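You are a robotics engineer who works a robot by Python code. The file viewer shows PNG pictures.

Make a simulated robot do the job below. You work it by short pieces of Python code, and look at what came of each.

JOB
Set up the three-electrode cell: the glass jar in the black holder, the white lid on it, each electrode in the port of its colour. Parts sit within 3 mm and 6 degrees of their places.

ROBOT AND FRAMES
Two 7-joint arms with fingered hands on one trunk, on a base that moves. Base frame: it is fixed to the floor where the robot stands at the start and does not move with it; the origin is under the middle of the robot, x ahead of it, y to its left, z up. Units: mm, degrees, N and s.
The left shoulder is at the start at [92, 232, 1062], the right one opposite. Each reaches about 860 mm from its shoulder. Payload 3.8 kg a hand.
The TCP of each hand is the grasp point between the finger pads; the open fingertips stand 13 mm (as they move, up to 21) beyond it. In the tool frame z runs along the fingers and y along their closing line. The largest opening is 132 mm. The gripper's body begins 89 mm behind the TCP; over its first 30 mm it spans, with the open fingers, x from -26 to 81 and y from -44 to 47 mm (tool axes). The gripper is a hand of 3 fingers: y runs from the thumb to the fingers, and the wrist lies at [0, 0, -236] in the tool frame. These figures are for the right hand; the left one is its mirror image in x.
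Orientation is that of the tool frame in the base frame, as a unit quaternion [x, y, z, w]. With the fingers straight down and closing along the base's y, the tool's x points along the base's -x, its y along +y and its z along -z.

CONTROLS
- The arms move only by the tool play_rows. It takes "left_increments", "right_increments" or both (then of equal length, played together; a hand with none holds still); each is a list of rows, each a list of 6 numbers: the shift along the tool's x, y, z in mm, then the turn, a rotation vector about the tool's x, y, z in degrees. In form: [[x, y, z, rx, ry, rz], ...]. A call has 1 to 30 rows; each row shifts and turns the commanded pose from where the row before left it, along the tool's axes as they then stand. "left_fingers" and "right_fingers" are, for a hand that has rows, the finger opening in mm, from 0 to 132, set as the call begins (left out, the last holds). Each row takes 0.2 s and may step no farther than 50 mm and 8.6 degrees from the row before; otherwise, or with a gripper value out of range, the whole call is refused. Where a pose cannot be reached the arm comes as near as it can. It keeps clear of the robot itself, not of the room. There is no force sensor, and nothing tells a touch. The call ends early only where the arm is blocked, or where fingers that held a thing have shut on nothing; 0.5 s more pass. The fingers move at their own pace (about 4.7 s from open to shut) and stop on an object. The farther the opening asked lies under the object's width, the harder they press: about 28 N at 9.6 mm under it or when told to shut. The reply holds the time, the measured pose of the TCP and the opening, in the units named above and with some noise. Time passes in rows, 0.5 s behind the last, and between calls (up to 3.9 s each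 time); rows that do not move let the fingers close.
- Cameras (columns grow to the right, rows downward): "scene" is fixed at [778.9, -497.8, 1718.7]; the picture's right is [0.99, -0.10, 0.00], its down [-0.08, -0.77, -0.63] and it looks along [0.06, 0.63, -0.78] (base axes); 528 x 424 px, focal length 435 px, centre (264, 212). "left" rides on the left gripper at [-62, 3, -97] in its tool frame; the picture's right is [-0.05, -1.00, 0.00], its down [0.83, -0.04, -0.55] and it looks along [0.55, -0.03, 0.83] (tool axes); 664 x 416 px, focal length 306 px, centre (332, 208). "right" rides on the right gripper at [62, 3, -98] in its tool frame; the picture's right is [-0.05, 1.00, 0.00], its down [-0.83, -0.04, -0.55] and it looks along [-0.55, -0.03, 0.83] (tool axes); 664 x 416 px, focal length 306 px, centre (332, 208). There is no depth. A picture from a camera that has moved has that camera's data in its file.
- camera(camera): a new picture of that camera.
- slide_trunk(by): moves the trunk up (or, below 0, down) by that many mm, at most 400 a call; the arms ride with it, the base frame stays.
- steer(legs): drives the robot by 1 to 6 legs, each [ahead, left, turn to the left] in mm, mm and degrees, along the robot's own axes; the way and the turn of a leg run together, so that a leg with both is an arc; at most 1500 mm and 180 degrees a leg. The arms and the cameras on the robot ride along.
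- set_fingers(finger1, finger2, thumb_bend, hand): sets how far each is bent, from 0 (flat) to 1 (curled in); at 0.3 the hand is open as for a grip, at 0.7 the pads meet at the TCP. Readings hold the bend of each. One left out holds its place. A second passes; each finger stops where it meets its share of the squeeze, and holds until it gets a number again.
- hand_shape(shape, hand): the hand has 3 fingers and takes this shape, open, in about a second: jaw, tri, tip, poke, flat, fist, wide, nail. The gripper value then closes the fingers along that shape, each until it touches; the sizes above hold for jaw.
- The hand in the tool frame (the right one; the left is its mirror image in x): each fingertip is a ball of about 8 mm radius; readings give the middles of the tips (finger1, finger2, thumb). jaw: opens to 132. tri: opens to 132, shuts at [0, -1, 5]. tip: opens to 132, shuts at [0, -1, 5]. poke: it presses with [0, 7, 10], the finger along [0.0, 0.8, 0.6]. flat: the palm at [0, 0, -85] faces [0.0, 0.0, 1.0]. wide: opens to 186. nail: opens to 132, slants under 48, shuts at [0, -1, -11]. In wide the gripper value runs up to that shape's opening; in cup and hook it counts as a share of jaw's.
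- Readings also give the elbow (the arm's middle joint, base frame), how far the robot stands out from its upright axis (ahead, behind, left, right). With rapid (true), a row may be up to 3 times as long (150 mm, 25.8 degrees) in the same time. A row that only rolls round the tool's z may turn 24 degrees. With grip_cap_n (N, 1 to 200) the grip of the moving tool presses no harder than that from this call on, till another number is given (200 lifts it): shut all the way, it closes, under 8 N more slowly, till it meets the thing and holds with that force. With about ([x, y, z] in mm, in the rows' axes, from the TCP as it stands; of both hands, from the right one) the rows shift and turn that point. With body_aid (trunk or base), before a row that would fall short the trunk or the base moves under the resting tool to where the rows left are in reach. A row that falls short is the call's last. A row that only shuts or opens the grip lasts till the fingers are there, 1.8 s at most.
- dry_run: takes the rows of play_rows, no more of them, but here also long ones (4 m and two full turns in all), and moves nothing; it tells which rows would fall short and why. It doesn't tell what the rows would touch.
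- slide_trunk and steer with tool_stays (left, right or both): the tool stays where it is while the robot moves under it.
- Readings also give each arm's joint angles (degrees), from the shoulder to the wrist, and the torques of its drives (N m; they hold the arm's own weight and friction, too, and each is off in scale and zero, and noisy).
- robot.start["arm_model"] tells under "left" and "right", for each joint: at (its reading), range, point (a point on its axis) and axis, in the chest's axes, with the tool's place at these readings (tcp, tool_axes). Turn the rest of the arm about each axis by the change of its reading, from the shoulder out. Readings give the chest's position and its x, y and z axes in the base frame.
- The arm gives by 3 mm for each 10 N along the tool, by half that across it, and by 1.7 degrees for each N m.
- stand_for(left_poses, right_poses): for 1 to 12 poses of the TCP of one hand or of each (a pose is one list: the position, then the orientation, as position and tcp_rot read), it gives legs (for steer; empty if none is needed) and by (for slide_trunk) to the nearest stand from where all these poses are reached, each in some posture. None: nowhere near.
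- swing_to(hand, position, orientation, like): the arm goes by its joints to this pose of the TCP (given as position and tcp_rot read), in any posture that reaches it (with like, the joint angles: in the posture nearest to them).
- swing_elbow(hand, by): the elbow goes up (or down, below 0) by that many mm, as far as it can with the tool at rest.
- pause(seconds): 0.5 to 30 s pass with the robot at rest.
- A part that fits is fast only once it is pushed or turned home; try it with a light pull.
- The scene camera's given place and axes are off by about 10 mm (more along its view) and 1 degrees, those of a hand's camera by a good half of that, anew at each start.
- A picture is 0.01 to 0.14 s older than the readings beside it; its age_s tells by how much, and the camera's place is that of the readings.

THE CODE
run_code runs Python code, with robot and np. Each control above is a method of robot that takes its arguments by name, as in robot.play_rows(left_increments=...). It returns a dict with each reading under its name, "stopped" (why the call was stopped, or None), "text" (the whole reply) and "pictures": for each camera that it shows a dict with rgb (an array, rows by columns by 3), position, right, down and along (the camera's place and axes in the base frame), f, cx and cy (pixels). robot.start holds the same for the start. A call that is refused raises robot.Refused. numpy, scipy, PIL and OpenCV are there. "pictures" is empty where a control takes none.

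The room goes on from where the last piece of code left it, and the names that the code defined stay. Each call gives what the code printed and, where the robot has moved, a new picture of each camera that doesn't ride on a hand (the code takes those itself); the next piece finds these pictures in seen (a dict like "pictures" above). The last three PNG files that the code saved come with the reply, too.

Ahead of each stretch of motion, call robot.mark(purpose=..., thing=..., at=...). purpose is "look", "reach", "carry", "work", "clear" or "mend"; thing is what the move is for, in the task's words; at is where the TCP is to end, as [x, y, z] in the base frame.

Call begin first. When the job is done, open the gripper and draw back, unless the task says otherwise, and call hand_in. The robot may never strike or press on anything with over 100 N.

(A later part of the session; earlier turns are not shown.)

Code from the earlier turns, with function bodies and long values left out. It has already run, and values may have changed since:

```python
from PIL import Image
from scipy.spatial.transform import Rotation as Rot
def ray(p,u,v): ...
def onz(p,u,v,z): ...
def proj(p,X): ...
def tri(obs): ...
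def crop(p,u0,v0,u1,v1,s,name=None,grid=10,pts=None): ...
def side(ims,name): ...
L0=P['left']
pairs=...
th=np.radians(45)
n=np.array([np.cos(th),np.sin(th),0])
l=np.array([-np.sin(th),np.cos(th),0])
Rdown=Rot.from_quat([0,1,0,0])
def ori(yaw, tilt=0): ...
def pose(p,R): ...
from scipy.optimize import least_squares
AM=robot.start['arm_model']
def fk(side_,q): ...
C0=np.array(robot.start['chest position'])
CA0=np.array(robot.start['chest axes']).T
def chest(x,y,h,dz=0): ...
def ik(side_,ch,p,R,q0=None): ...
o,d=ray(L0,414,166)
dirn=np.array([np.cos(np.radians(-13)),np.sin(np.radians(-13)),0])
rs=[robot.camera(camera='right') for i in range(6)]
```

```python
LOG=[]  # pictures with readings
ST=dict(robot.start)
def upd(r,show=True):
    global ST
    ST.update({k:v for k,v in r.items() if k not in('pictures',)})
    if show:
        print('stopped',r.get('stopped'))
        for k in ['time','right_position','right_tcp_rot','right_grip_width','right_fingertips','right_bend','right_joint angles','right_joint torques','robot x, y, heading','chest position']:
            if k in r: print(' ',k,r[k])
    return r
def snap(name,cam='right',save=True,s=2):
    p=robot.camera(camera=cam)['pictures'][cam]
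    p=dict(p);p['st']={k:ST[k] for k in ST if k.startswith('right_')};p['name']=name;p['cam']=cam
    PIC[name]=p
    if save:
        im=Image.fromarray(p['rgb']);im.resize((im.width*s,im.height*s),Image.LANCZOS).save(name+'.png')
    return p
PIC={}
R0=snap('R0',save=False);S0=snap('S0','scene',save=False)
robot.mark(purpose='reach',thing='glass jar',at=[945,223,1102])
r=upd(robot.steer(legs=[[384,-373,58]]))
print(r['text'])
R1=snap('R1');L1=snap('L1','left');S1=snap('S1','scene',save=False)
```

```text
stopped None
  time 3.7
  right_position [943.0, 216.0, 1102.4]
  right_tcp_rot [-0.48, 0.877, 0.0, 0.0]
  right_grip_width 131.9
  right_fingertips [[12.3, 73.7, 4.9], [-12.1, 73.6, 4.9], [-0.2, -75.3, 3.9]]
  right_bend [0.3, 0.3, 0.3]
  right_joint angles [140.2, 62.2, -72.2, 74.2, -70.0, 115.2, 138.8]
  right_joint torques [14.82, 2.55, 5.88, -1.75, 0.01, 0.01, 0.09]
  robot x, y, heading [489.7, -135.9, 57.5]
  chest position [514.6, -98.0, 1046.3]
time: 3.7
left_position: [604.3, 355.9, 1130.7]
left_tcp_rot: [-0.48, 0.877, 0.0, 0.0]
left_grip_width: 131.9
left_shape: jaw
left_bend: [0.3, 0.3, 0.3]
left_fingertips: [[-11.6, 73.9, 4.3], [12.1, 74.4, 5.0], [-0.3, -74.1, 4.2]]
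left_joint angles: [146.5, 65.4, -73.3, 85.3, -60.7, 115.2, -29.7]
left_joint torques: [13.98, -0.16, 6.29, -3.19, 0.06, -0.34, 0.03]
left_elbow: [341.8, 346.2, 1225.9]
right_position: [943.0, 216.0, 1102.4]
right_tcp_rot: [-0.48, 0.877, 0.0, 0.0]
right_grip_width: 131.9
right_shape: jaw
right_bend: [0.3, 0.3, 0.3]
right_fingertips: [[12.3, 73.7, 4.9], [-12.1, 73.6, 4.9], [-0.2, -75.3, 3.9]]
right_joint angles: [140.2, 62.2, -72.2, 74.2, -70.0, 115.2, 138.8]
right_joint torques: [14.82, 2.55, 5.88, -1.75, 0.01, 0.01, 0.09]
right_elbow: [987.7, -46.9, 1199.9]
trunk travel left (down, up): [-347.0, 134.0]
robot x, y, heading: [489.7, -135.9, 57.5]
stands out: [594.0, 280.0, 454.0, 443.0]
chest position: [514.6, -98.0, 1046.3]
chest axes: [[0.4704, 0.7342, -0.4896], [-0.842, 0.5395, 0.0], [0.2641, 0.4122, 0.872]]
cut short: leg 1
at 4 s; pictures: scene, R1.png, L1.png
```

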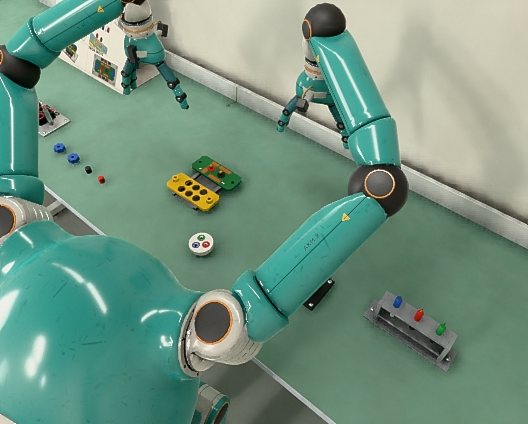

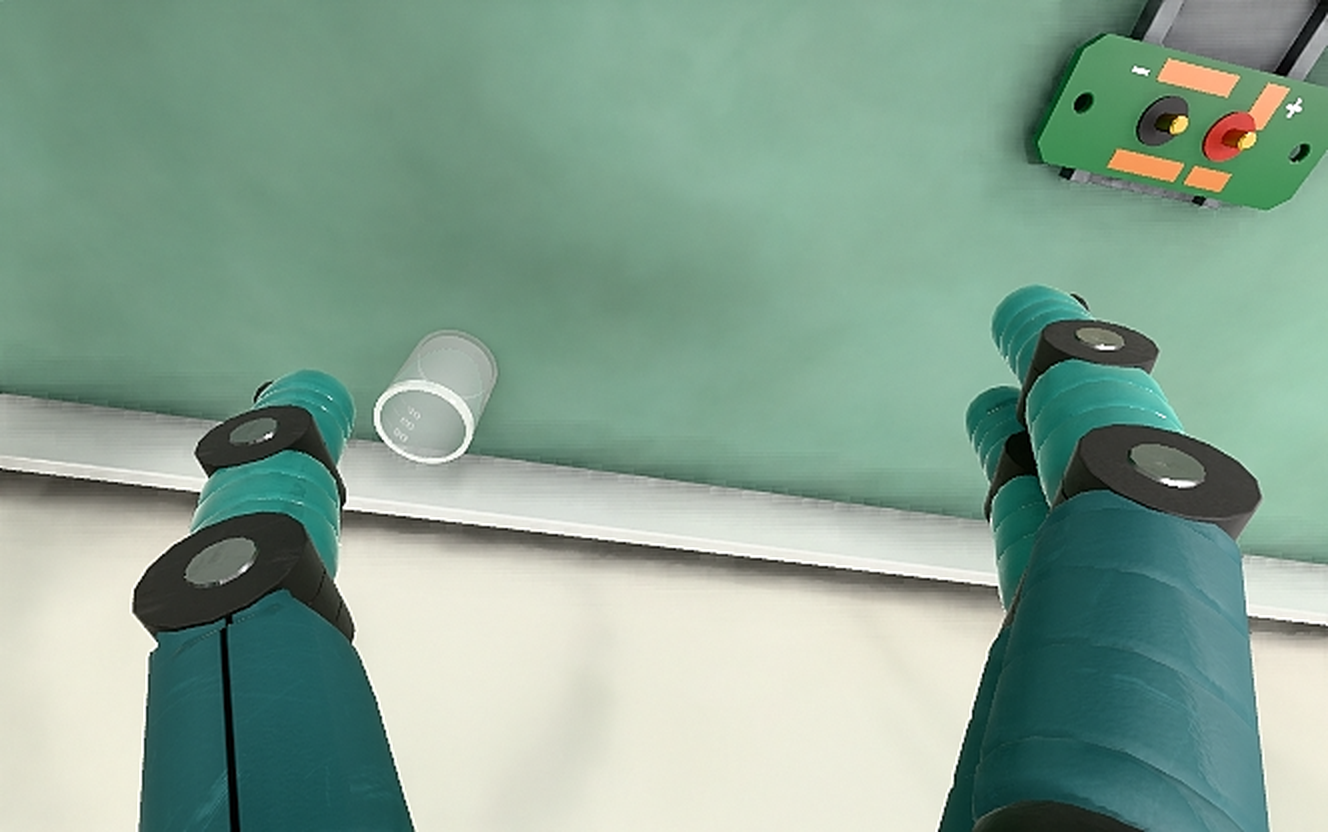

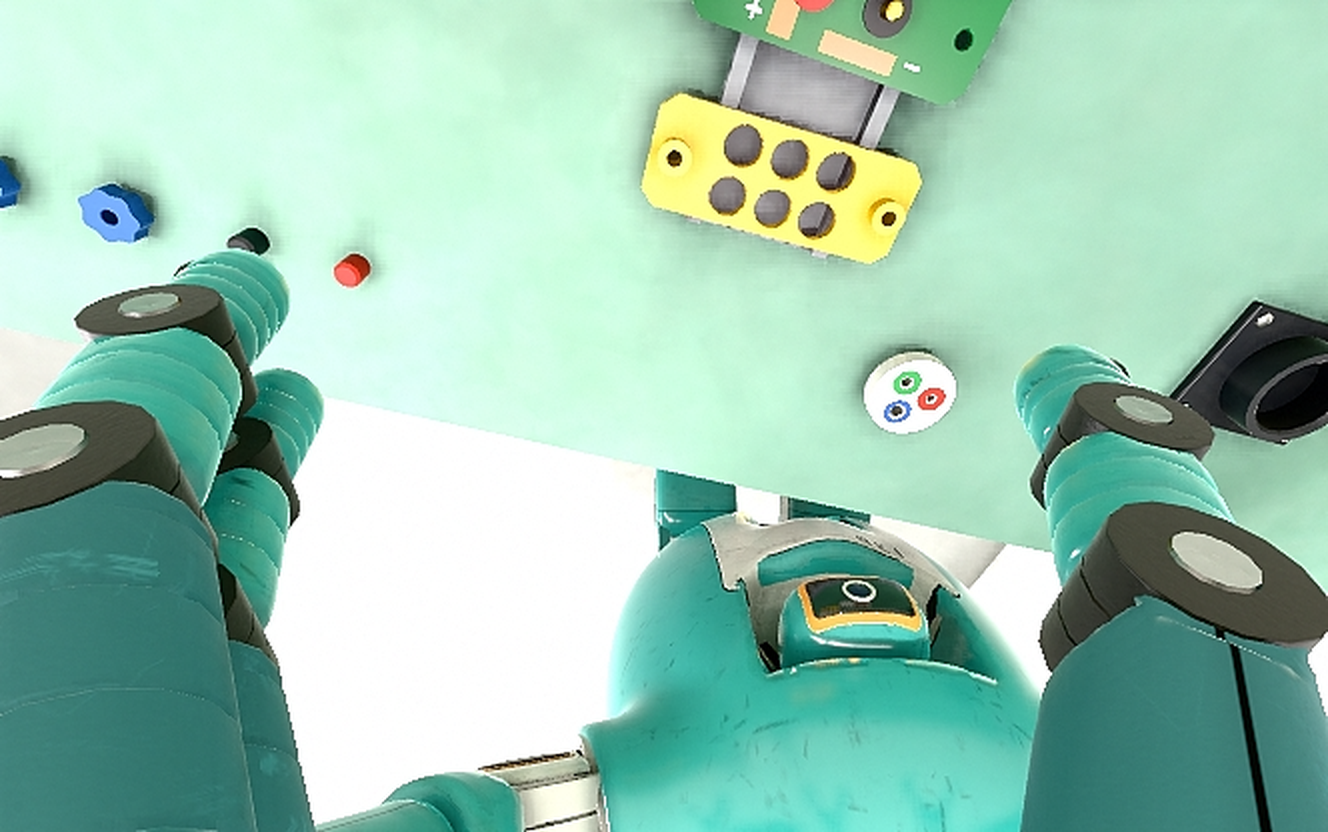

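```python
side([crop(R1,175,155,260,240,10),crop(R1,515,10,664,110,7)],'a.png')
side([crop(S0,160,150,250,218,10),crop(L1,420,165,490,225,9)],'b.png')
side([crop(L1,400,0,510,60,7),crop(L1,160,115,195,150,8),crop(L0,135,108,170,143,8),crop(S0,85,163,115,193,10),crop(L1,620,145,650,175,8)],'c.png')
def toolpose(st,side_='right'):
    return np.array(st[side_+'_position']),Rot.from_quat(st[side_+'_tcp_rot'])
def camR(p): 
    M=np.array([p['right'],p['down'],p['along']]).T
    return Rot.from_matrix(M)
for p in (R0,R1):
    t,R=toolpose(p['st']);print(R.inv().apply(p['position']-t).round(2).tolist(),(R.inv()*camR(p)).as_matrix().T.round(4).tolist())
    print(proj(p,t+R.apply(p['st']['right_fingertips'])))
```

```text
[62.9, 2.5, -97.6] [[-0.0528, 0.9986, 0.0021], [-0.8307, -0.0428, -0.5551], [-0.5542, -0.0311, 0.8318]]
[[535.7 158.7]
 [516.5 213.8]
 [145.8 206.5]]
[61.84, 4.24, -97.6] [[-0.0534, 0.9986, -0.0006], [-0.8301, -0.0447, -0.5559], [-0.5551, -0.0292, 0.8313]]
[[530.8 155.6]
 [512.1 211.2]
 [139.6 204.5]]
at 4 s; pictures: a.png, b.png, c.png
```

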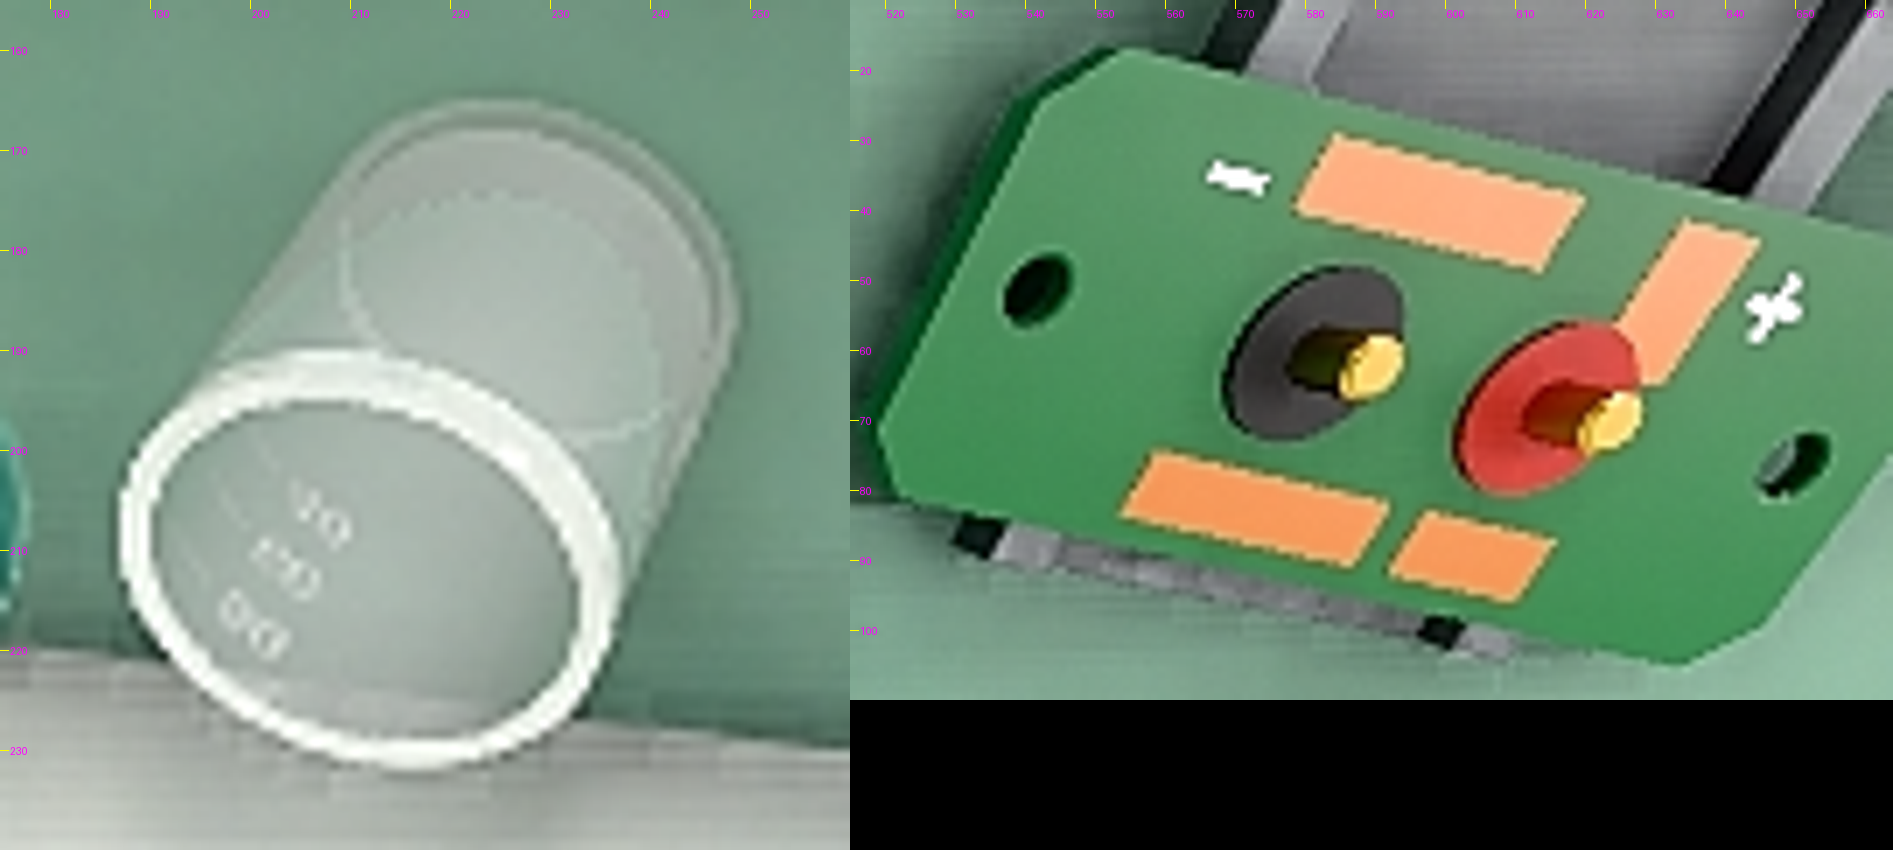

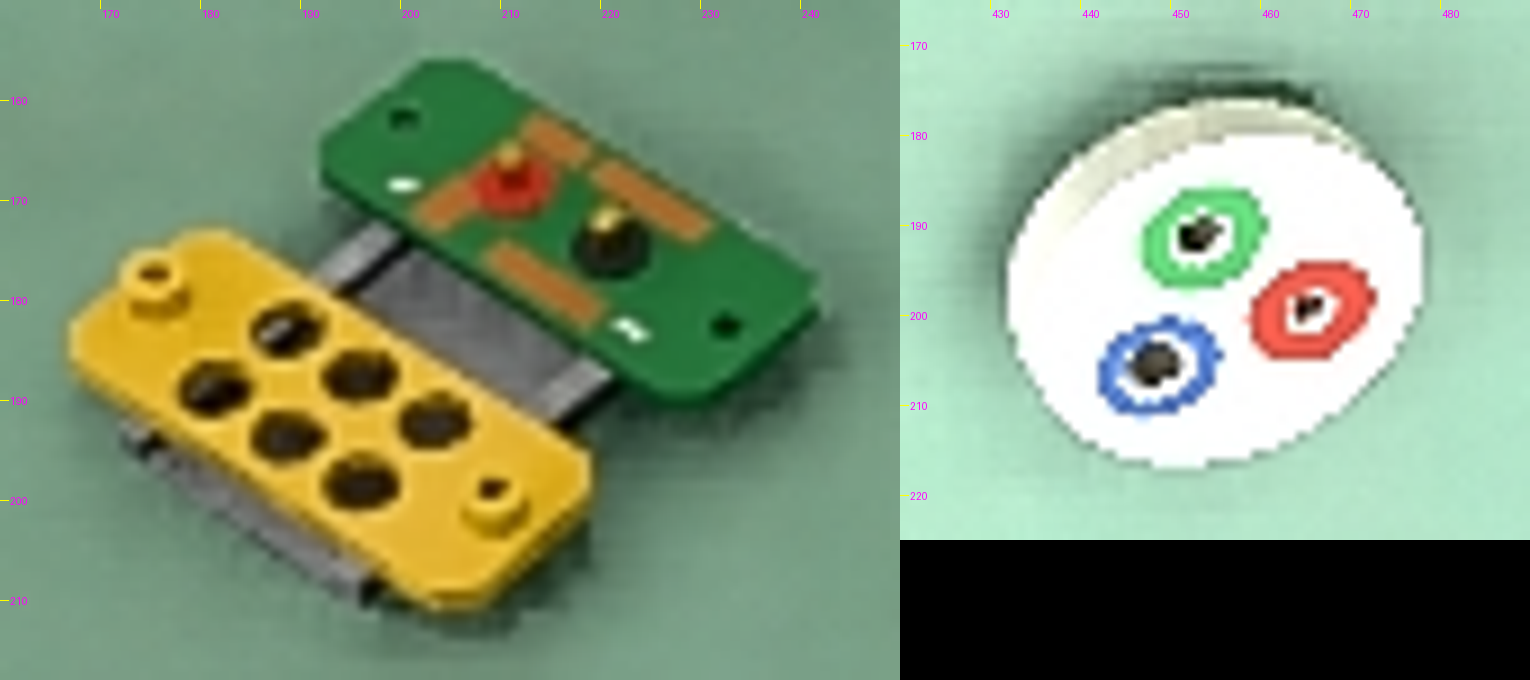

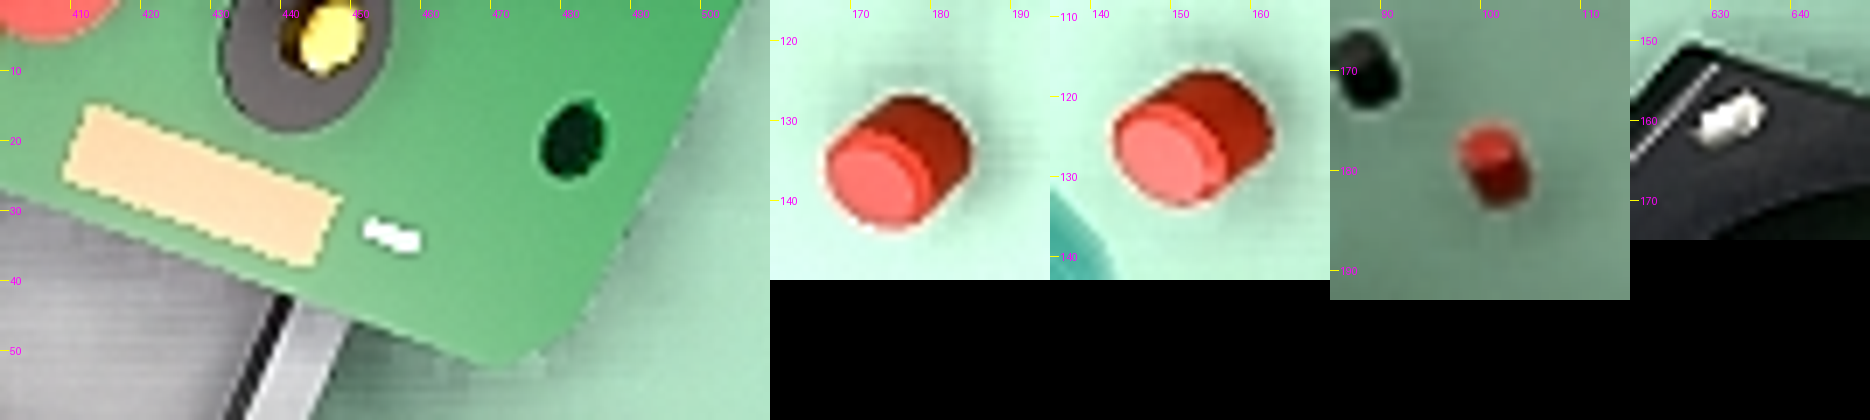

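```python
L0=dict(L0);L0['cam']='left';L0['name']='L0';PIC['L0']=L0
OBS={}
def ob(k,**kw):
    for nme,uv in kw.items(): OBS.setdefault(k,{})[nme]=uv
for k,(a,b) in pairs.items():
    if k not in('bluetop','redtop'): ob(k,S0=a,R0=b)
ob('pb',L1=(448.8,205.7));ob('pg',L1=(453.8,191.3));ob('pr',L1=(465.8,199.5))
ob('hs_far_left',L1=(632.7,159.7))
ob('gminus',S0=(223,182.9),R1=(570.4,35.4),L1=(455.9,33.6))
ob('gplus',S0=(200.3,168.5),R1=(647,54))
ob('gholeR',S0=(232.6,182.6),R1=(541.8,51.4),L1=(481.9,20.1))
ob('gholeL',S0=(200.4,161.8),R1=(649.9,76.4))
ob('gpad1',S0=(214.6,178.4),R1=(599.2,38.9),L1=(428.8,26.5))
ob('gpad2',S0=(225.1,170.1),R1=(572.8,82.8))
ob('redcap',S0=(100.6,177.5),L0=(149.2,127.7),L1=(173,138))
ob('yL',S0=(175.3,177.3),L1=(337.2,78.8));ob('yR',S0=(209.2,198.8),L1=(444.6,109.2))
ob('jartop',S0=(380.7,176.3),R1=(211.5,212.3))
CORR={c:np.zeros(6) for c in('scene','left','right')}
def cor(p,c=None):
    c=CORR[p['cam']] if c is None else c
    if '_M' not in p: p['_M']=camR(p).as_matrix()
    M=p['_M'];M2=M@Rot.from_rotvec(np.radians(c[3:])).as_matrix()
    q=dict(p);q.update(position=p['position']+M@c[:3],right=M2[:,0],down=M2[:,1],along=M2[:,2]);return q
PT={}
def BA(extra=None,verbose=True):
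    ks=[k for k in OBS if len(OBS[k])>1];cams=['scene','left','right']
    X0=[tri([(cor(PIC[nm]),*uv) for nm,uv in OBS[k].items()])[0] for k in ks]
    sig=np.array([7,7,12,.7,.7,.7]+[4,4,6,.4,.4,.4]*2)
    used=sorted({nm for k in ks for nm in OBS[k]})
    def f(x):
        cs={c:x[6*i:6*i+6] for i,c in enumerate(cams)}
        pp={nm:cor(PIC[nm],cs[PIC[nm]['cam']]) for nm in used}
        X=dict(zip(ks,x[18:].reshape(-1,3)));res=[x[:18]/sig]
        for k in ks:
            for nm,uv in OBS[k].items(): res.append((proj(pp[nm],X[k])-uv)/0.4)
        if extra: res.append(extra(cs,X))
        return np.concatenate(res)
    s=least_squares(f,np.r_[np.concatenate([CORR[c] for c in cams]),np.ravel(X0)],loss='soft_l1',f_scale=2)
    sd=np.sqrt(np.diag(np.linalg.inv(s.jac.T@s.jac)))
    for i,c in enumerate(cams): CORR[c]=s.x[6*i:6*i+6];print(c,CORR[c].round(2).tolist(),'+-',sd[6*i:6*i+6].round(2).tolist())
    for i,k in enumerate(ks):
        PT[k]=s.x[18+3*i:21+3*i]
        if verbose: print(k,PT[k],sd[18+3*i:21+3*i],{nm:(proj(cor(PIC[nm]),PT[k])-uv).round(1).tolist() for nm,uv in OBS[k].items()})
def lev(cs,X):
    r=[]
    for g in (['hs_near_left','hs_far_left','hs_near_right'],['pb','pg','pr'],['gminus','gplus','gholeR','gholeL','gpad1','gpad2'],['rackbase_nl','rackbase_nr'],['yL','yR']):
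        z=np.array([X[k][2] for k in g]);r+=list((z-z.mean())/0.4)
    return np.array(r)
BA(lev)
```

```text
scene [-1.78, 2.6, 2.72, 0.66, -0.95, 0.56] +- [5.41, 5.42, 7.21, 0.28, 0.27, 0.26]
left [-2.16, 2.94, 10.71, 0.21, 0.3, -0.0] +- [2.06, 3.08, 3.98, 0.35, 0.25, 0.23]
right [-3.55, -0.14, -7.19, -0.28, 0.49, -0.04] +- [3.57, 2.98, 3.93, 0.23, 0.3, 0.24]
hs_near_left [842.4   8.7 853. ] [3.4 3.1 5.2] {'S0': [0.1, 0.2], 'R0': [0.1, -0.1]}
hs_far_left [894.   60.2 852.8] [3.5 2.9 5.2] {'S0': [0.1, 0.3], 'R0': [0.3, 0.0], 'L1': [0.0, 0.1]}
hs_near_right [907.6 -58.3 853. ] [3.9 3.5 5.2] {'S0': [0.1, 0.1], 'R0': [0.1, -0.1]}
pb [658.9 120.6 866.2] [2.1 2.1 5.1] {'S0': [0.1, -0.0], 'R0': [-0.0, 0.2], 'L1': [-0.3, 0.1]}
pg [671.9 140.  866.3] [2.2 2.  5.1] {'S0': [0.2, 0.2], 'R0': [0.0, 0.2], 'L1': [-0.4, 0.0]}
pr [682.5 119.2 866.3] [2.3 2.1 5.1] {'S0': [-0.0, 0.1], 'R0': [-0.0, 0.2], 'L1': [-0.2, -0.1]}
rackscrew [1038.1  -81.4  847.9] [4.9 4.  5.7] {'S0': [-0.0, 0.1], 'R0': [0.1, 0.0]}
racktopfl [1059.8  -75.9  915.7] [4.9 4.  5.4] {'S0': [-0.0, -0.2], 'R0': [-0.1, -0.0]}
rackbase_nl [1015.   -92.9  845.9] [4.6 4.  5.7] {'S0': [-0.1, 0.2], 'R0': [0.1, 0.2]}
rackbase_nr [1150.  -229.5  846. ] [5.9 5.1 5.7] {'S0': [0.0, -0.0], 'R0': [0.0, -0.1]}
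holdtop [901.3   2.1 873.9] [3.8 3.3 5.4] {'S0': [-0.0, -0.5], 'R0': [-0.3, -0.1]}
gminus [730.1 319.8 864.7] [2.3 1.5 5.1] {'S0': [-0.3, -0.0], 'R1': [-0.0, -0.2], 'L1': [0.1, -0.2]}
gplus [670.3 382.6 864.7] [2.1 1.4 5.1] {'S0': [0.0, -0.1], 'R1': [-0.0, -0.0]}
gholeR [756.5 318.3 864.4] [2.5 1.6 5.1] {'S0': [-0.1, -0.1], 'R1': [0.2, -0.2], 'L1': [0.3, -0.1]}
gholeL [670.2 408.8 864.7] [2.1 1.4 5.1] {'S0': [-0.2, 0.1], 'R1': [-0.0, 0.0]}
gpad1 [707.9 339.4 864.9] [2.2 1.4 5.1] {'S0': [-0.4, -0.1], 'R1': [-0.2, -0.1], 'L1': [-0.1, -0.1]}
gpad2 [737.9 368.3 864.7] [2.4 1.6 5.1] {'S0': [-0.3, -0.1], 'R1': [-0.1, -0.0]}
redcap [398.9 380.3 865.2] [0.6 0.8 5.6] {'S0': [0.8, -0.4], 'L0': [0.1, 0.6], 'L1': [0.2, -0.2]}
yL [604.6 343.4 876.5] [1.7 1.1 5.1] {'S0': [0.1, 0.2], 'L1': [-0.1, -0.0]}
yR [693.9 256.4 876.4] [2.2 1.6 5.1] {'S0': [-0.0, -0.1], 'L1': [0.0, 0.0]}
jartop [1134.   245.7  916.5] [5.1 3.3 5.3] {'S0': [-0.0, 0.1], 'R1': [-0.0, 0.0]}
at 4 s; pictures: none, as the robot has not moved
```

```python
from scipy.spatial.transform import Slerp
from scipy.interpolate import CubicSpline
print('rail foot n',onz(cor(R1),330,238,843)@n,'jar n',PT['jartop']@n)
def rows_from(poses):
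    rows=[]
    for (p0,Ra),(p1,Rb) in zip(poses[:-1],poses[1:]):
        rows.append([float(x) for x in np.r_[Ra.inv().apply(p1-p0),(Ra.inv()*Rb).as_rotvec(degrees=True)]])
    return rows
def path(p0,Ra,pts,Rb=None,v=35,w=7,blend=30,rot_span=(0,1),nmin=2):
    # polyline with rounded corners, eased speed
    Pp=[np.array(p0,float)]+[np.array(p,float) for p in pts];Rb=Ra if Rb is None else Rb
    dense=[Pp[0]]
    for i in range(1,len(Pp)-1):
        a,b,c=Pp[i-1:i+2];la,lc=np.linalg.norm(a-b),np.linalg.norm(c-b)
        s_=b+(a-b)/la*min(blend,la/2);e=b+(c-b)/lc*min(blend,lc/2)
        for t in np.linspace(0,1,12): dense.append((1-t)**2*s_+2*t*(1-t)*b+t*t*e)
    dense.append(Pp[-1]);dense=np.array(dense)
    s=np.r_[0,np.cumsum(np.linalg.norm(np.diff(dense,axis=0),axis=1)+1e-9)];L=s[-1]
    ang=np.degrees((Ra.inv()*Rb).magnitude())/(rot_span[1]-rot_span[0])
    N=int(max(nmin,np.ceil(max(L/v,ang/w)*1.3)))
    t=np.linspace(0,1,N+1);a=0.23
    u=np.where(t<a,t*t/(2*a),np.where(t>1-a,(1-a)-(1-t)**2/(2*a),t-a/2))/(1-a)
    sl=Slerp([0,1],Rot.concatenate([Ra,Rb]))
    return [(np.array([np.interp(x*L,s,dense[:,k]) for k in range(3)]),sl(float(np.clip((x-rot_span[0])/(rot_span[1]-rot_span[0]),0,1)))) for x in u]
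MNT=[]
def addmnt(p):
    t,R=toolpose(p['st']);MNT.append((R.inv().apply(p['position']-t),R.inv()*camR(p)))
addmnt(R0);addmnt(R1)
def mount(): return np.mean([m[0] for m in MNT],0),Rot.concatenate([m[1] for m in MNT]).mean()
def tool_of(p):
    mt,mR=mount();R=camR(p)*mR.inv();return p['position']-R.apply(mt),R
def now():
    return tool_of(robot.camera(camera='right')['pictures']['right'])
def go(pts,Rb=None,fingers=None,dry=False,extra={},pre=0,post=0,**kw):
    p0,Ra=now();rows=[[0.]*6]*pre+rows_from(path(p0,Ra,pts,Rb,**kw))+[[0.]*6]*post
    print(len(rows),'rows')
    if dry: print(robot.dry_run(right_increments=rows)['text']);return
    a=dict(right_increments=rows,**extra)
    if fingers is not None:a['right_fingers']=fingers
    r=upd(robot.play_rows(**a))
    tail=[x for x in r['text'].split('\n') if not x.startswith(('left_','right_','time','trunk','robot x','stands','chest'))]
    if tail: print(tail)
    return r
def look(name,**kw):
    p=snap(name,**kw);addmnt(p);t,R=tool_of(p)
    print(name,'tool',t,(R*Rdown.inv()).as_euler('zyx',degrees=True).round(2).tolist(),'mnt',MNT[-1][0].round(2).tolist());return p
go([[1130,242,975]],ori(45),dry=True)
go([[1130,242,975],[1134,246,895]],ori(45),dry=True)
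```

```text
rail foot n 1051.3146167519897 jar n 975.5977517669739
9 rows
every row is in reach
right fingertips at the last pose, as now bent (base frame): [[1069.0, 284.0, 970.0], [1086.0, 301.0, 970.0], [1183.0, 188.0, 972.0]]
12 rows
every row is in reach
right fingertips at the last pose, as now bent (base frame): [[1074.0, 288.0, 890.0], [1091.0, 305.0, 890.0], [1187.0, 191.0, 892.0]]
at 4 s; pictures: scene
```

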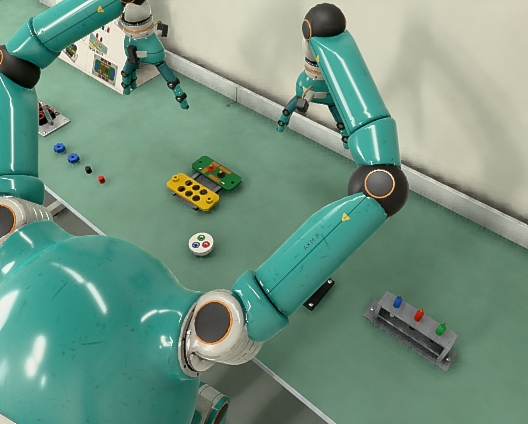

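```python
robot.mark(purpose='reach',thing='glass jar',at=[1134,246,897])
go([[1115,240,1010],[1132,245,965]],ori(45),fingers=90,blend=40)
R2=look('R2')
```

```text
10 rows
stopped None
  time 6.0
  right_position [1132.0, 243.1, 967.1]
  right_tcp_rot [-0.382, 0.924, 0.0, 0.003]
  right_grip_width 88.6
  right_fingertips [[11.8, 52.9, 6.2], [-11.7, 53.2, 6.3], [-0.4, -54.8, 3.8]]
  right_bend [0.43, 0.43, 0.44]
  right_joint angles [130.0, 58.9, -90.2, 42.4, -74.9, 98.7, 114.1]
  right_joint torques [16.8, 3.98, 4.9, -1.55, -0.05, 0.01, 0.14]
  robot x, y, heading [489.5, -136.0, 57.4]
  chest position [514.4, -98.5, 1046.4]
["right joints allow a turn about the tool's z of: [60.0, -280.0]"]
R2 tool [1131.8  243.1  966.3] [45.02, -0.27, 0.11] mnt [62.47, 3.3, -96.46]
at 6 s; pictures: scene, R2.png
```

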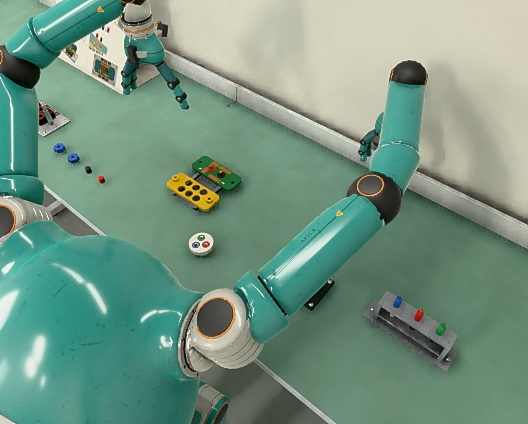

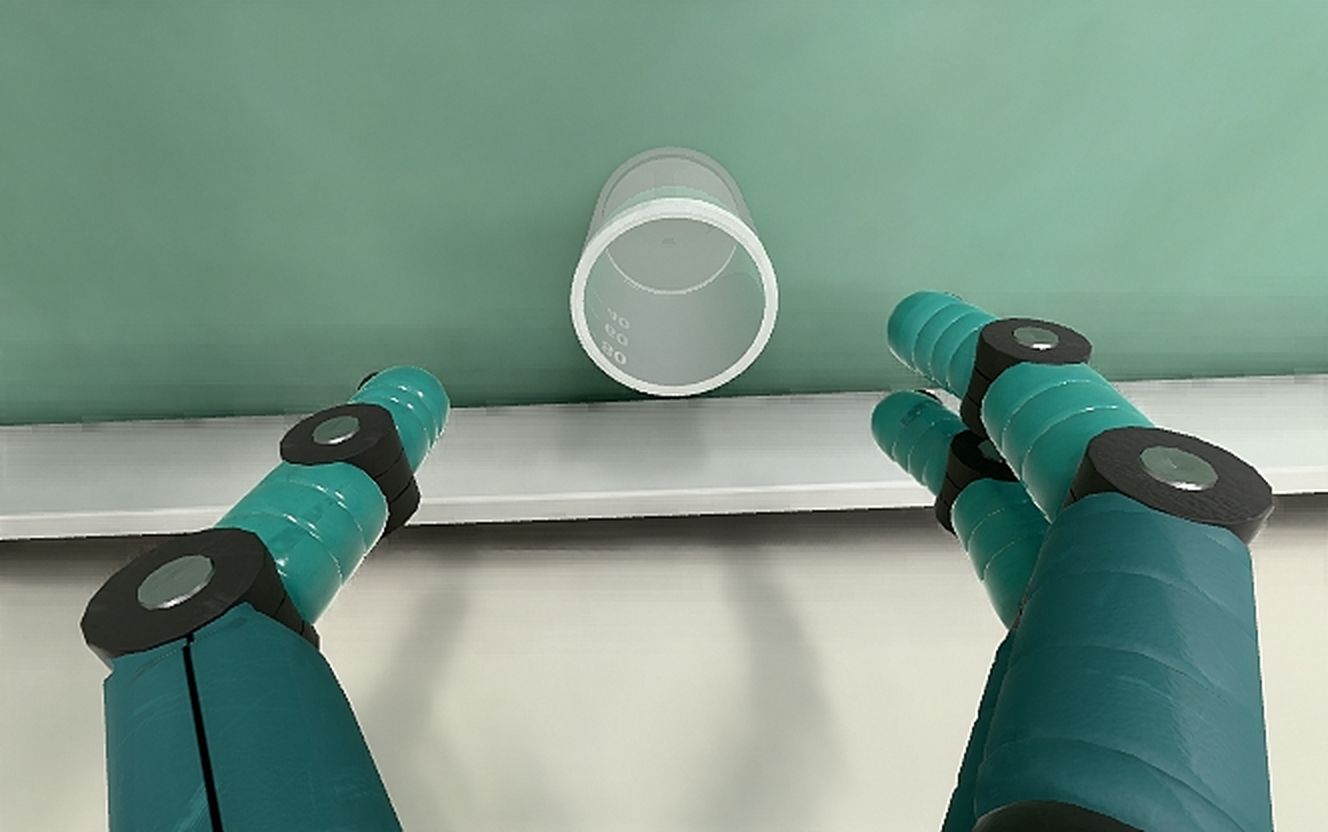

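```python
from scipy.ndimage import map_coordinates, gaussian_filter1d
def circ(c,r,a,ax=None):
    a=np.radians(np.asarray(a,float));return np.asarray(c)+r*np.stack([np.cos(a),np.sin(a),0*a],-1)
def sph_outline(p,c,r,a):
    d=np.asarray(c)-p['position'];D=np.linalg.norm(d);d=d/D
    e1=p['right']-d*(p['right']@d);e1/=np.linalg.norm(e1);e2=np.cross(d,e1);a=np.radians(np.asarray(a,float))
    k=np.tan(np.arcsin(r/D))
    return proj(p,p['position']+100*(d+k*(np.outer(np.cos(a),e1)+np.outer(np.sin(a),e2))))
A=np.arange(0,360,10)
q=cor(R2);t,R=tool_of(R2)
pts=list(proj(q,circ(PT['jartop'],28,A)))
for c in t+R.apply(R2['st']['right_fingertips']): pts+=list(sph_outline(q,c,8,A))
side([crop(R2,275,65,400,205,7,pts=pts),crop(R2,425,135,510,245,7,pts=pts),crop(R2,165,170,240,240,6,pts=pts)],'a.png')
q=cor(R1);t,R=tool_of(R1);pts=[]
for c in t+R.apply(R1['st']['right_fingertips']): pts+=list(sph_outline(q,c,8,A))
side([crop(R1,470,130,570,245,7,pts=pts),crop(R1,110,170,190,240,7,pts=pts)],'b.png')
```

```text
at 6 s; pictures: a.png, b.png
```

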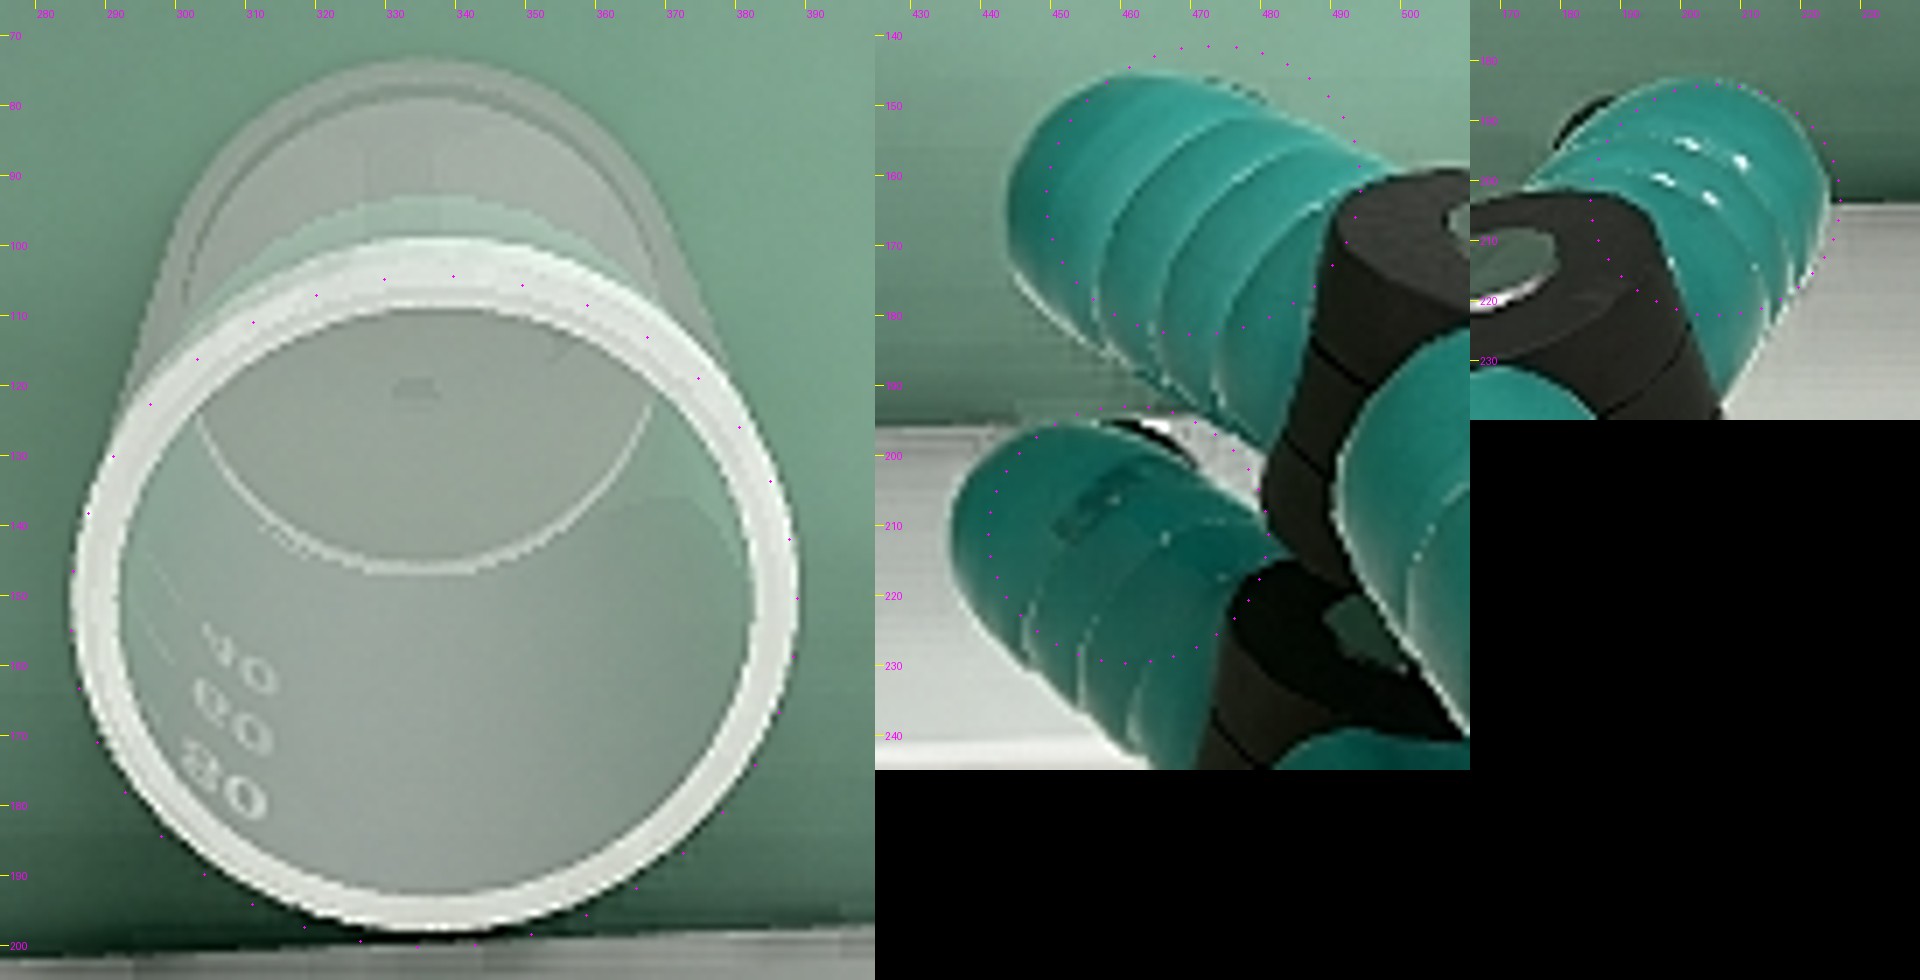

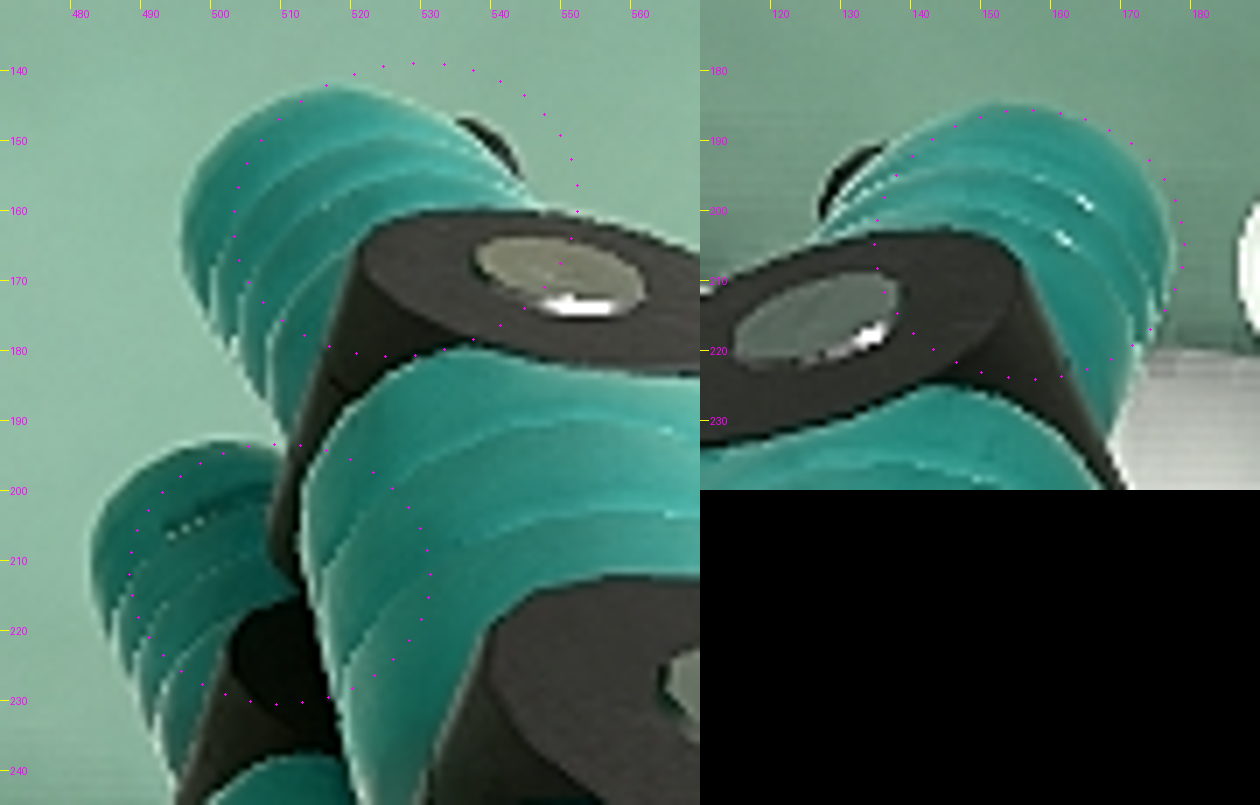

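```python
def chan(p,kind):
    a=p['rgb'].astype(float)
    if callable(kind): return kind(a)
    return {'gray':a@[.299,.587,.114],'r':a[...,0],'g':a[...,1],'b':a[...,2],'min':a.min(2)}[kind]
def edges_along(img,U,N,pol,rng=3,thr=4):
    out=[];s=np.arange(-rng-1,rng+1.01,.1)
    for u,nn in zip(U,N):
        xy=u+np.outer(s,nn)
        if xy[:,0].min()<1 or xy[:,1].min()<1 or xy[:,0].max()>img.shape[1]-1 or xy[:,1].max()>img.shape[0]-1: continue
        v=map_coordinates(img,[xy[:,1]-.5,xy[:,0]-.5],order=1)
        g=gaussian_filter1d(v,5,order=1,mode='nearest')*10
        g=np.abs(g) if pol==0 else g*pol
        i=10+np.argmax(g[10:-10])
        if g[i]>thr and 10<i<len(s)-11: out.append(xy[i])
    return np.array(out)
def circ_edges(p,c,r,angs,pol,kind='gray',rng=3,thr=4):
    q=cor(p);U=proj(q,circ(c,r,angs));T=proj(q,circ(c,r,np.array(angs)+.5))-U;O=proj(q,circ(c,r+.2,angs))-U
    N=np.stack([T[:,1],-T[:,0]],1);N/=np.linalg.norm(N,axis=1)[:,None];N*=np.sign((N*O).sum(1))[:,None]
    return edges_along(chan(p,kind),U,N,pol,rng,thr)
def rays(q,U):
    U=np.asarray(U,float);d=q['along']+np.outer((U[:,0]-q['cx'])/q['f'],q['right'])+np.outer((U[:,1]-q['cy'])/q['f'],q['down'])
    return d/np.linalg.norm(d,axis=1)[:,None]
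def circ_res(q,U,c,r):
    d=rays(q,U);s=(c[2]-q['position'][2])/d[:,2];X=q['position']+d*s[:,None]
    return (np.linalg.norm(X[:,:2]-c[:2],axis=1)-r)*q['f']/s
def sph_res(q,U,c,r):
    d=rays(q,U);v=c-q['position'];return (np.linalg.norm(np.cross(d,v),axis=1)-r)*q['f']/np.linalg.norm(v)
def away(p,c): d=np.asarray(c)-p['position'];return np.degrees(np.arctan2(d[1],d[0]))
CE=[] # (pic, centre key, radius key, points)
RAD={'jar_in':24.5,'jar_out':28,'jar_b':27.5,'tip':8}
J=PT['jartop'].copy();PT['jarbot']=J-[0,0,70]
allp={}
for nm in('R1','R2','S0'):
    p=PIC[nm];a=away(p,J);c=J-(1.3*n if nm=='R2' else 0)
    e1=circ_edges(p,c,24.5,np.arange(0,360,8) if nm!='S0' else np.arange(0,360,20),+1,rng=2.5 if nm!='S0' else 1.2);e2=circ_edges(p,c,28,a+np.arange(-80,81,8 if nm!='S0' else 20),-1,rng=2.5 if nm!='S0' else 1.2)
    CE+=[(nm,'jartop','jar_in',e1),(nm,'jartop','jar_out',e2)] if nm!='S0' else []
    allp[nm]=list(e1)+list(e2)
    if nm!='S0':
        e3=circ_edges(p,c-[0,0,70],27.5,a+180+np.arange(-60,61,8),-1,'r',rng=4,thr=2);CE.append((nm,'jarbot','jar_b',e3));allp[nm]+=list(e3)
TIPS=[('R2',0,[(443.8,166),(445,158),(449,151.5),(455,147),(461.5,145.4),(446,175.5)]),('R2',1,[(435.7,212),(437.5,204),(442,199),(448,196),(438,221)]),('R2',2,[(204,182.8),(212,184.5),(219,190),(223.5,197),(225,204),(197,184)]),
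('R1',0,[(496,162),(498,154.5),(503,148),(510,143.7),(517,142.3)]),('R1',1,[(483,210),(485,202.5),(490,197),(497,193.7)]),('R1',2,[(155,184.7),(163,186),(171,191),(176,198),(177.7,206),(148,186)])]
FIXC={}
def BA2(extra=None,verbose=True,psig=(.3,.04),tipsig=2.5,only=None):
    ks=[k for k in OBS if len(OBS[k])>1]
    for k in ks:
        if k not in PT: PT[k]=tri([(cor(PIC[nm]),*uv) for nm,uv in OBS[k].items()])[0]
    ks=list(dict.fromkeys(ks+[c[1] for c in CE]));rk=list(RAD);cams=['scene','left','right']
    used=sorted({nm for k in ks for nm in OBS.get(k,{})}|{c[0] for c in CE}|{t[0] for t in TIPS})
    hp=[nm for nm in used if PIC[nm]['cam']!='scene']
    sig=np.array([7,7,14,.7,.7,.7]+[4,4,8,.4,.4,.4]*2);i1=18+3*len(ks);i2=i1+len(rk)
    tl={nm:tool_of(PIC[nm]) for nm in {t[0] for t in TIPS}};r0=np.array([RAD[k] for k in rk])
    def un(x):
        cs={c:x[6*i:6*i+6] for i,c in enumerate(cams)};dp=dict(zip(hp,x[i2:].reshape(-1,6)))
        pp={nm:cor(PIC[nm],cs[PIC[nm]['cam']]+dp.get(nm,0)) for nm in used}
        return cs,pp,dict(zip(ks,x[18:i1].reshape(-1,3))),dict(zip(rk,x[i1:i2])),dp
    def f(x):
        cs,pp,X,rr,dp=un(x);res=[x[:18]/sig,(x[i2:].reshape(-1,6)/np.repeat(psig,3)).ravel(),(x[i1:i2]-r0)/20,[(rr['tip']-8)/.4]]
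        for k in ks:
            for nm,uv in OBS.get(k,{}).items(): res.append((proj(pp[nm],X[k])-uv)/0.4)
        for nm,ck,r_,U in CE: res.append(circ_res(pp[nm],U,X[ck],rr[r_])/(0.25*max(1,np.sqrt(len(U)/6))))
        for nm,i,U in TIPS:
            t,R=tl[nm];res.append(sph_res(cor(PIC[nm],cs['right']),U,t+R.apply(PIC[nm]['st']['right_fingertips'][i]),rr['tip'])/tipsig)
        if extra: res.append(extra(cs,X))
        return np.concatenate(res)
    x0=np.r_[np.concatenate([CORR[c] for c in cams]),np.ravel([PT[k] for k in ks]),r0,np.zeros(6*len(hp))]
    s=least_squares(f,x0,loss='soft_l1',f_scale=2,max_nfev=25)
    sd=np.sqrt(np.diag(np.linalg.pinv(s.jac.T@s.jac)));cs,pp,X,rr,dp=un(s.x)
    for i,c in enumerate(cams): CORR[c]=cs[c];print(c,CORR[c].round(2).tolist(),'+-',sd[6*i:6*i+6].round(2).tolist())
    PT.update(X);RAD.update(rr);print('cost',round(s.cost,1),{k:round(float(v),2) for k,v in rr.items()})
    if verbose:
        for i,k in enumerate(ks):
            if only is None or k.startswith(only): print(k,PT[k],sd[18+3*i:21+3*i],{nm:(proj(pp[nm],PT[k])-uv).round(1).tolist() for nm,uv in OBS.get(k,{}).items()})
        print([(nm,r_,len(U),round(float(np.sqrt(np.mean(circ_res(pp[nm],U,X[ck],rr[r_])**2))),2)) for nm,ck,r_,U in CE])
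        print({k:v.round(2).tolist() for k,v in dp.items()})
    return pp
def lev2(cs,X): return np.r_[lev(cs,X),(X['jartop']-X['jarbot'])[:2]/.1,(X['jarbot'][2]-X['rackbase_nl'][2]+1.5)/2]
pp=BA2(lev2,only=('jar','hold','hs','p','rack'))
side([crop(R2,275,65,400,205,6,pts=allp['R2']),crop(R1,175,155,260,240,9,pts=allp['R1'])],'a.png')
```

```text
scene [-6.35, 1.93, 6.49, 0.73, -0.8, 0.58] +- [4.8, 5.0, 2.31, 0.26, 0.24, 0.13]
left [-2.19, 3.86, 8.85, 0.01, 0.27, 0.21] +- [1.65, 2.34, 1.79, 0.33, 0.2, 0.18]
right [-1.81, -0.49, -9.25, -0.38, 0.42, 0.05] +- [0.43, 0.53, 1.03, 0.12, 0.09, 0.1]
cost 58.0 {'jar_in': 23.88, 'jar_out': 27.26, 'jar_b': 27.07, 'tip': 8.11}
hs_near_left [840.1   8.7 857.9] [1.3 1.  1.7] {'S0': [0.1, 0.2], 'R0': [0.1, -0.0]}
hs_far_left [891.5  59.9 857.8] [1.2 0.9 1.7] {'S0': [0.2, 0.2], 'R0': [0.3, -0.0], 'L1': [0.0, 0.1]}
hs_near_right [904.7 -57.9 857.9] [1.4 1.  1.7] {'S0': [0.1, 0.1], 'R0': [0.1, -0.1]}
pb [658.  120.5 870.4] [0.8 0.8 1.5] {'S0': [0.0, -0.0], 'R0': [0.0, 0.2], 'L1': [-0.1, 0.1]}
pg [670.9 139.8 870.5] [0.8 0.8 1.5] {'S0': [0.2, 0.1], 'R0': [0.0, 0.2], 'L1': [-0.2, 0.0]}
pr [681.5 119.1 870.5] [0.8 0.8 1.5] {'S0': [-0.1, 0.1], 'R0': [-0.0, 0.1], 'L1': [-0.1, -0.1]}
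rackscrew [1034.   -81.2  853.5] [1.8 1.1 2.2] {'S0': [-0.0, 0.1], 'R0': [0.1, 0.0]}
racktopfl [1055.3  -75.9  920.8] [1.9 1.2 2. ] {'S0': [-0.0, -0.2], 'R0': [-0.1, -0.0]}
rackbase_nl [1010.6  -92.9  852.2] [1.7 1.1 2. ] {'S0': [-0.2, 0.2], 'R0': [0.1, 0.4]}
rackbase_nr [1144.3 -228.5  852.2] [2.2 1.2 2.1] {'S0': [0.0, 0.0], 'R0': [0.0, -0.0]}
holdtop [898.5   2.  878.8] [1.5 1.2 2. ] {'S0': [-0.0, -0.5], 'R0': [-0.3, -0.1]}
jartop [1129.9  244.3  921.4] [0.7 0.7 1.4] {'S0': [-0.1, -0.2], 'R1': [0.2, 0.5]}
jarbot [1129.9  244.3  854.3] [0.7 0.7 1.4] {}
[('R1', 'jar_in', 45, 0.18), ('R1', 'jar_out', 21, 0.19), ('R1', 'jar_b', 9, 1.37), ('R2', 'jar_in', 45, 0.14), ('R2', 'jar_out', 21, 0.19), ('R2', 'jar_b', 16, 0.14)]
{'L0': [0.03, 0.14, 0.05, -0.02, 0.01, -0.01], 'L1': [-0.04, -0.12, -0.04, 0.02, -0.0, 0.01], 'R0': [0.11, 0.23, -0.04, -0.03, 0.02, 0.01], 'R1': [-0.19, -0.41, -0.18, 0.05, -0.03, -0.01], 'R2': [0.14, 0.09, 0.19, -0.01, 0.01, 0.0]}
at 6 s; pictures: a.png
```

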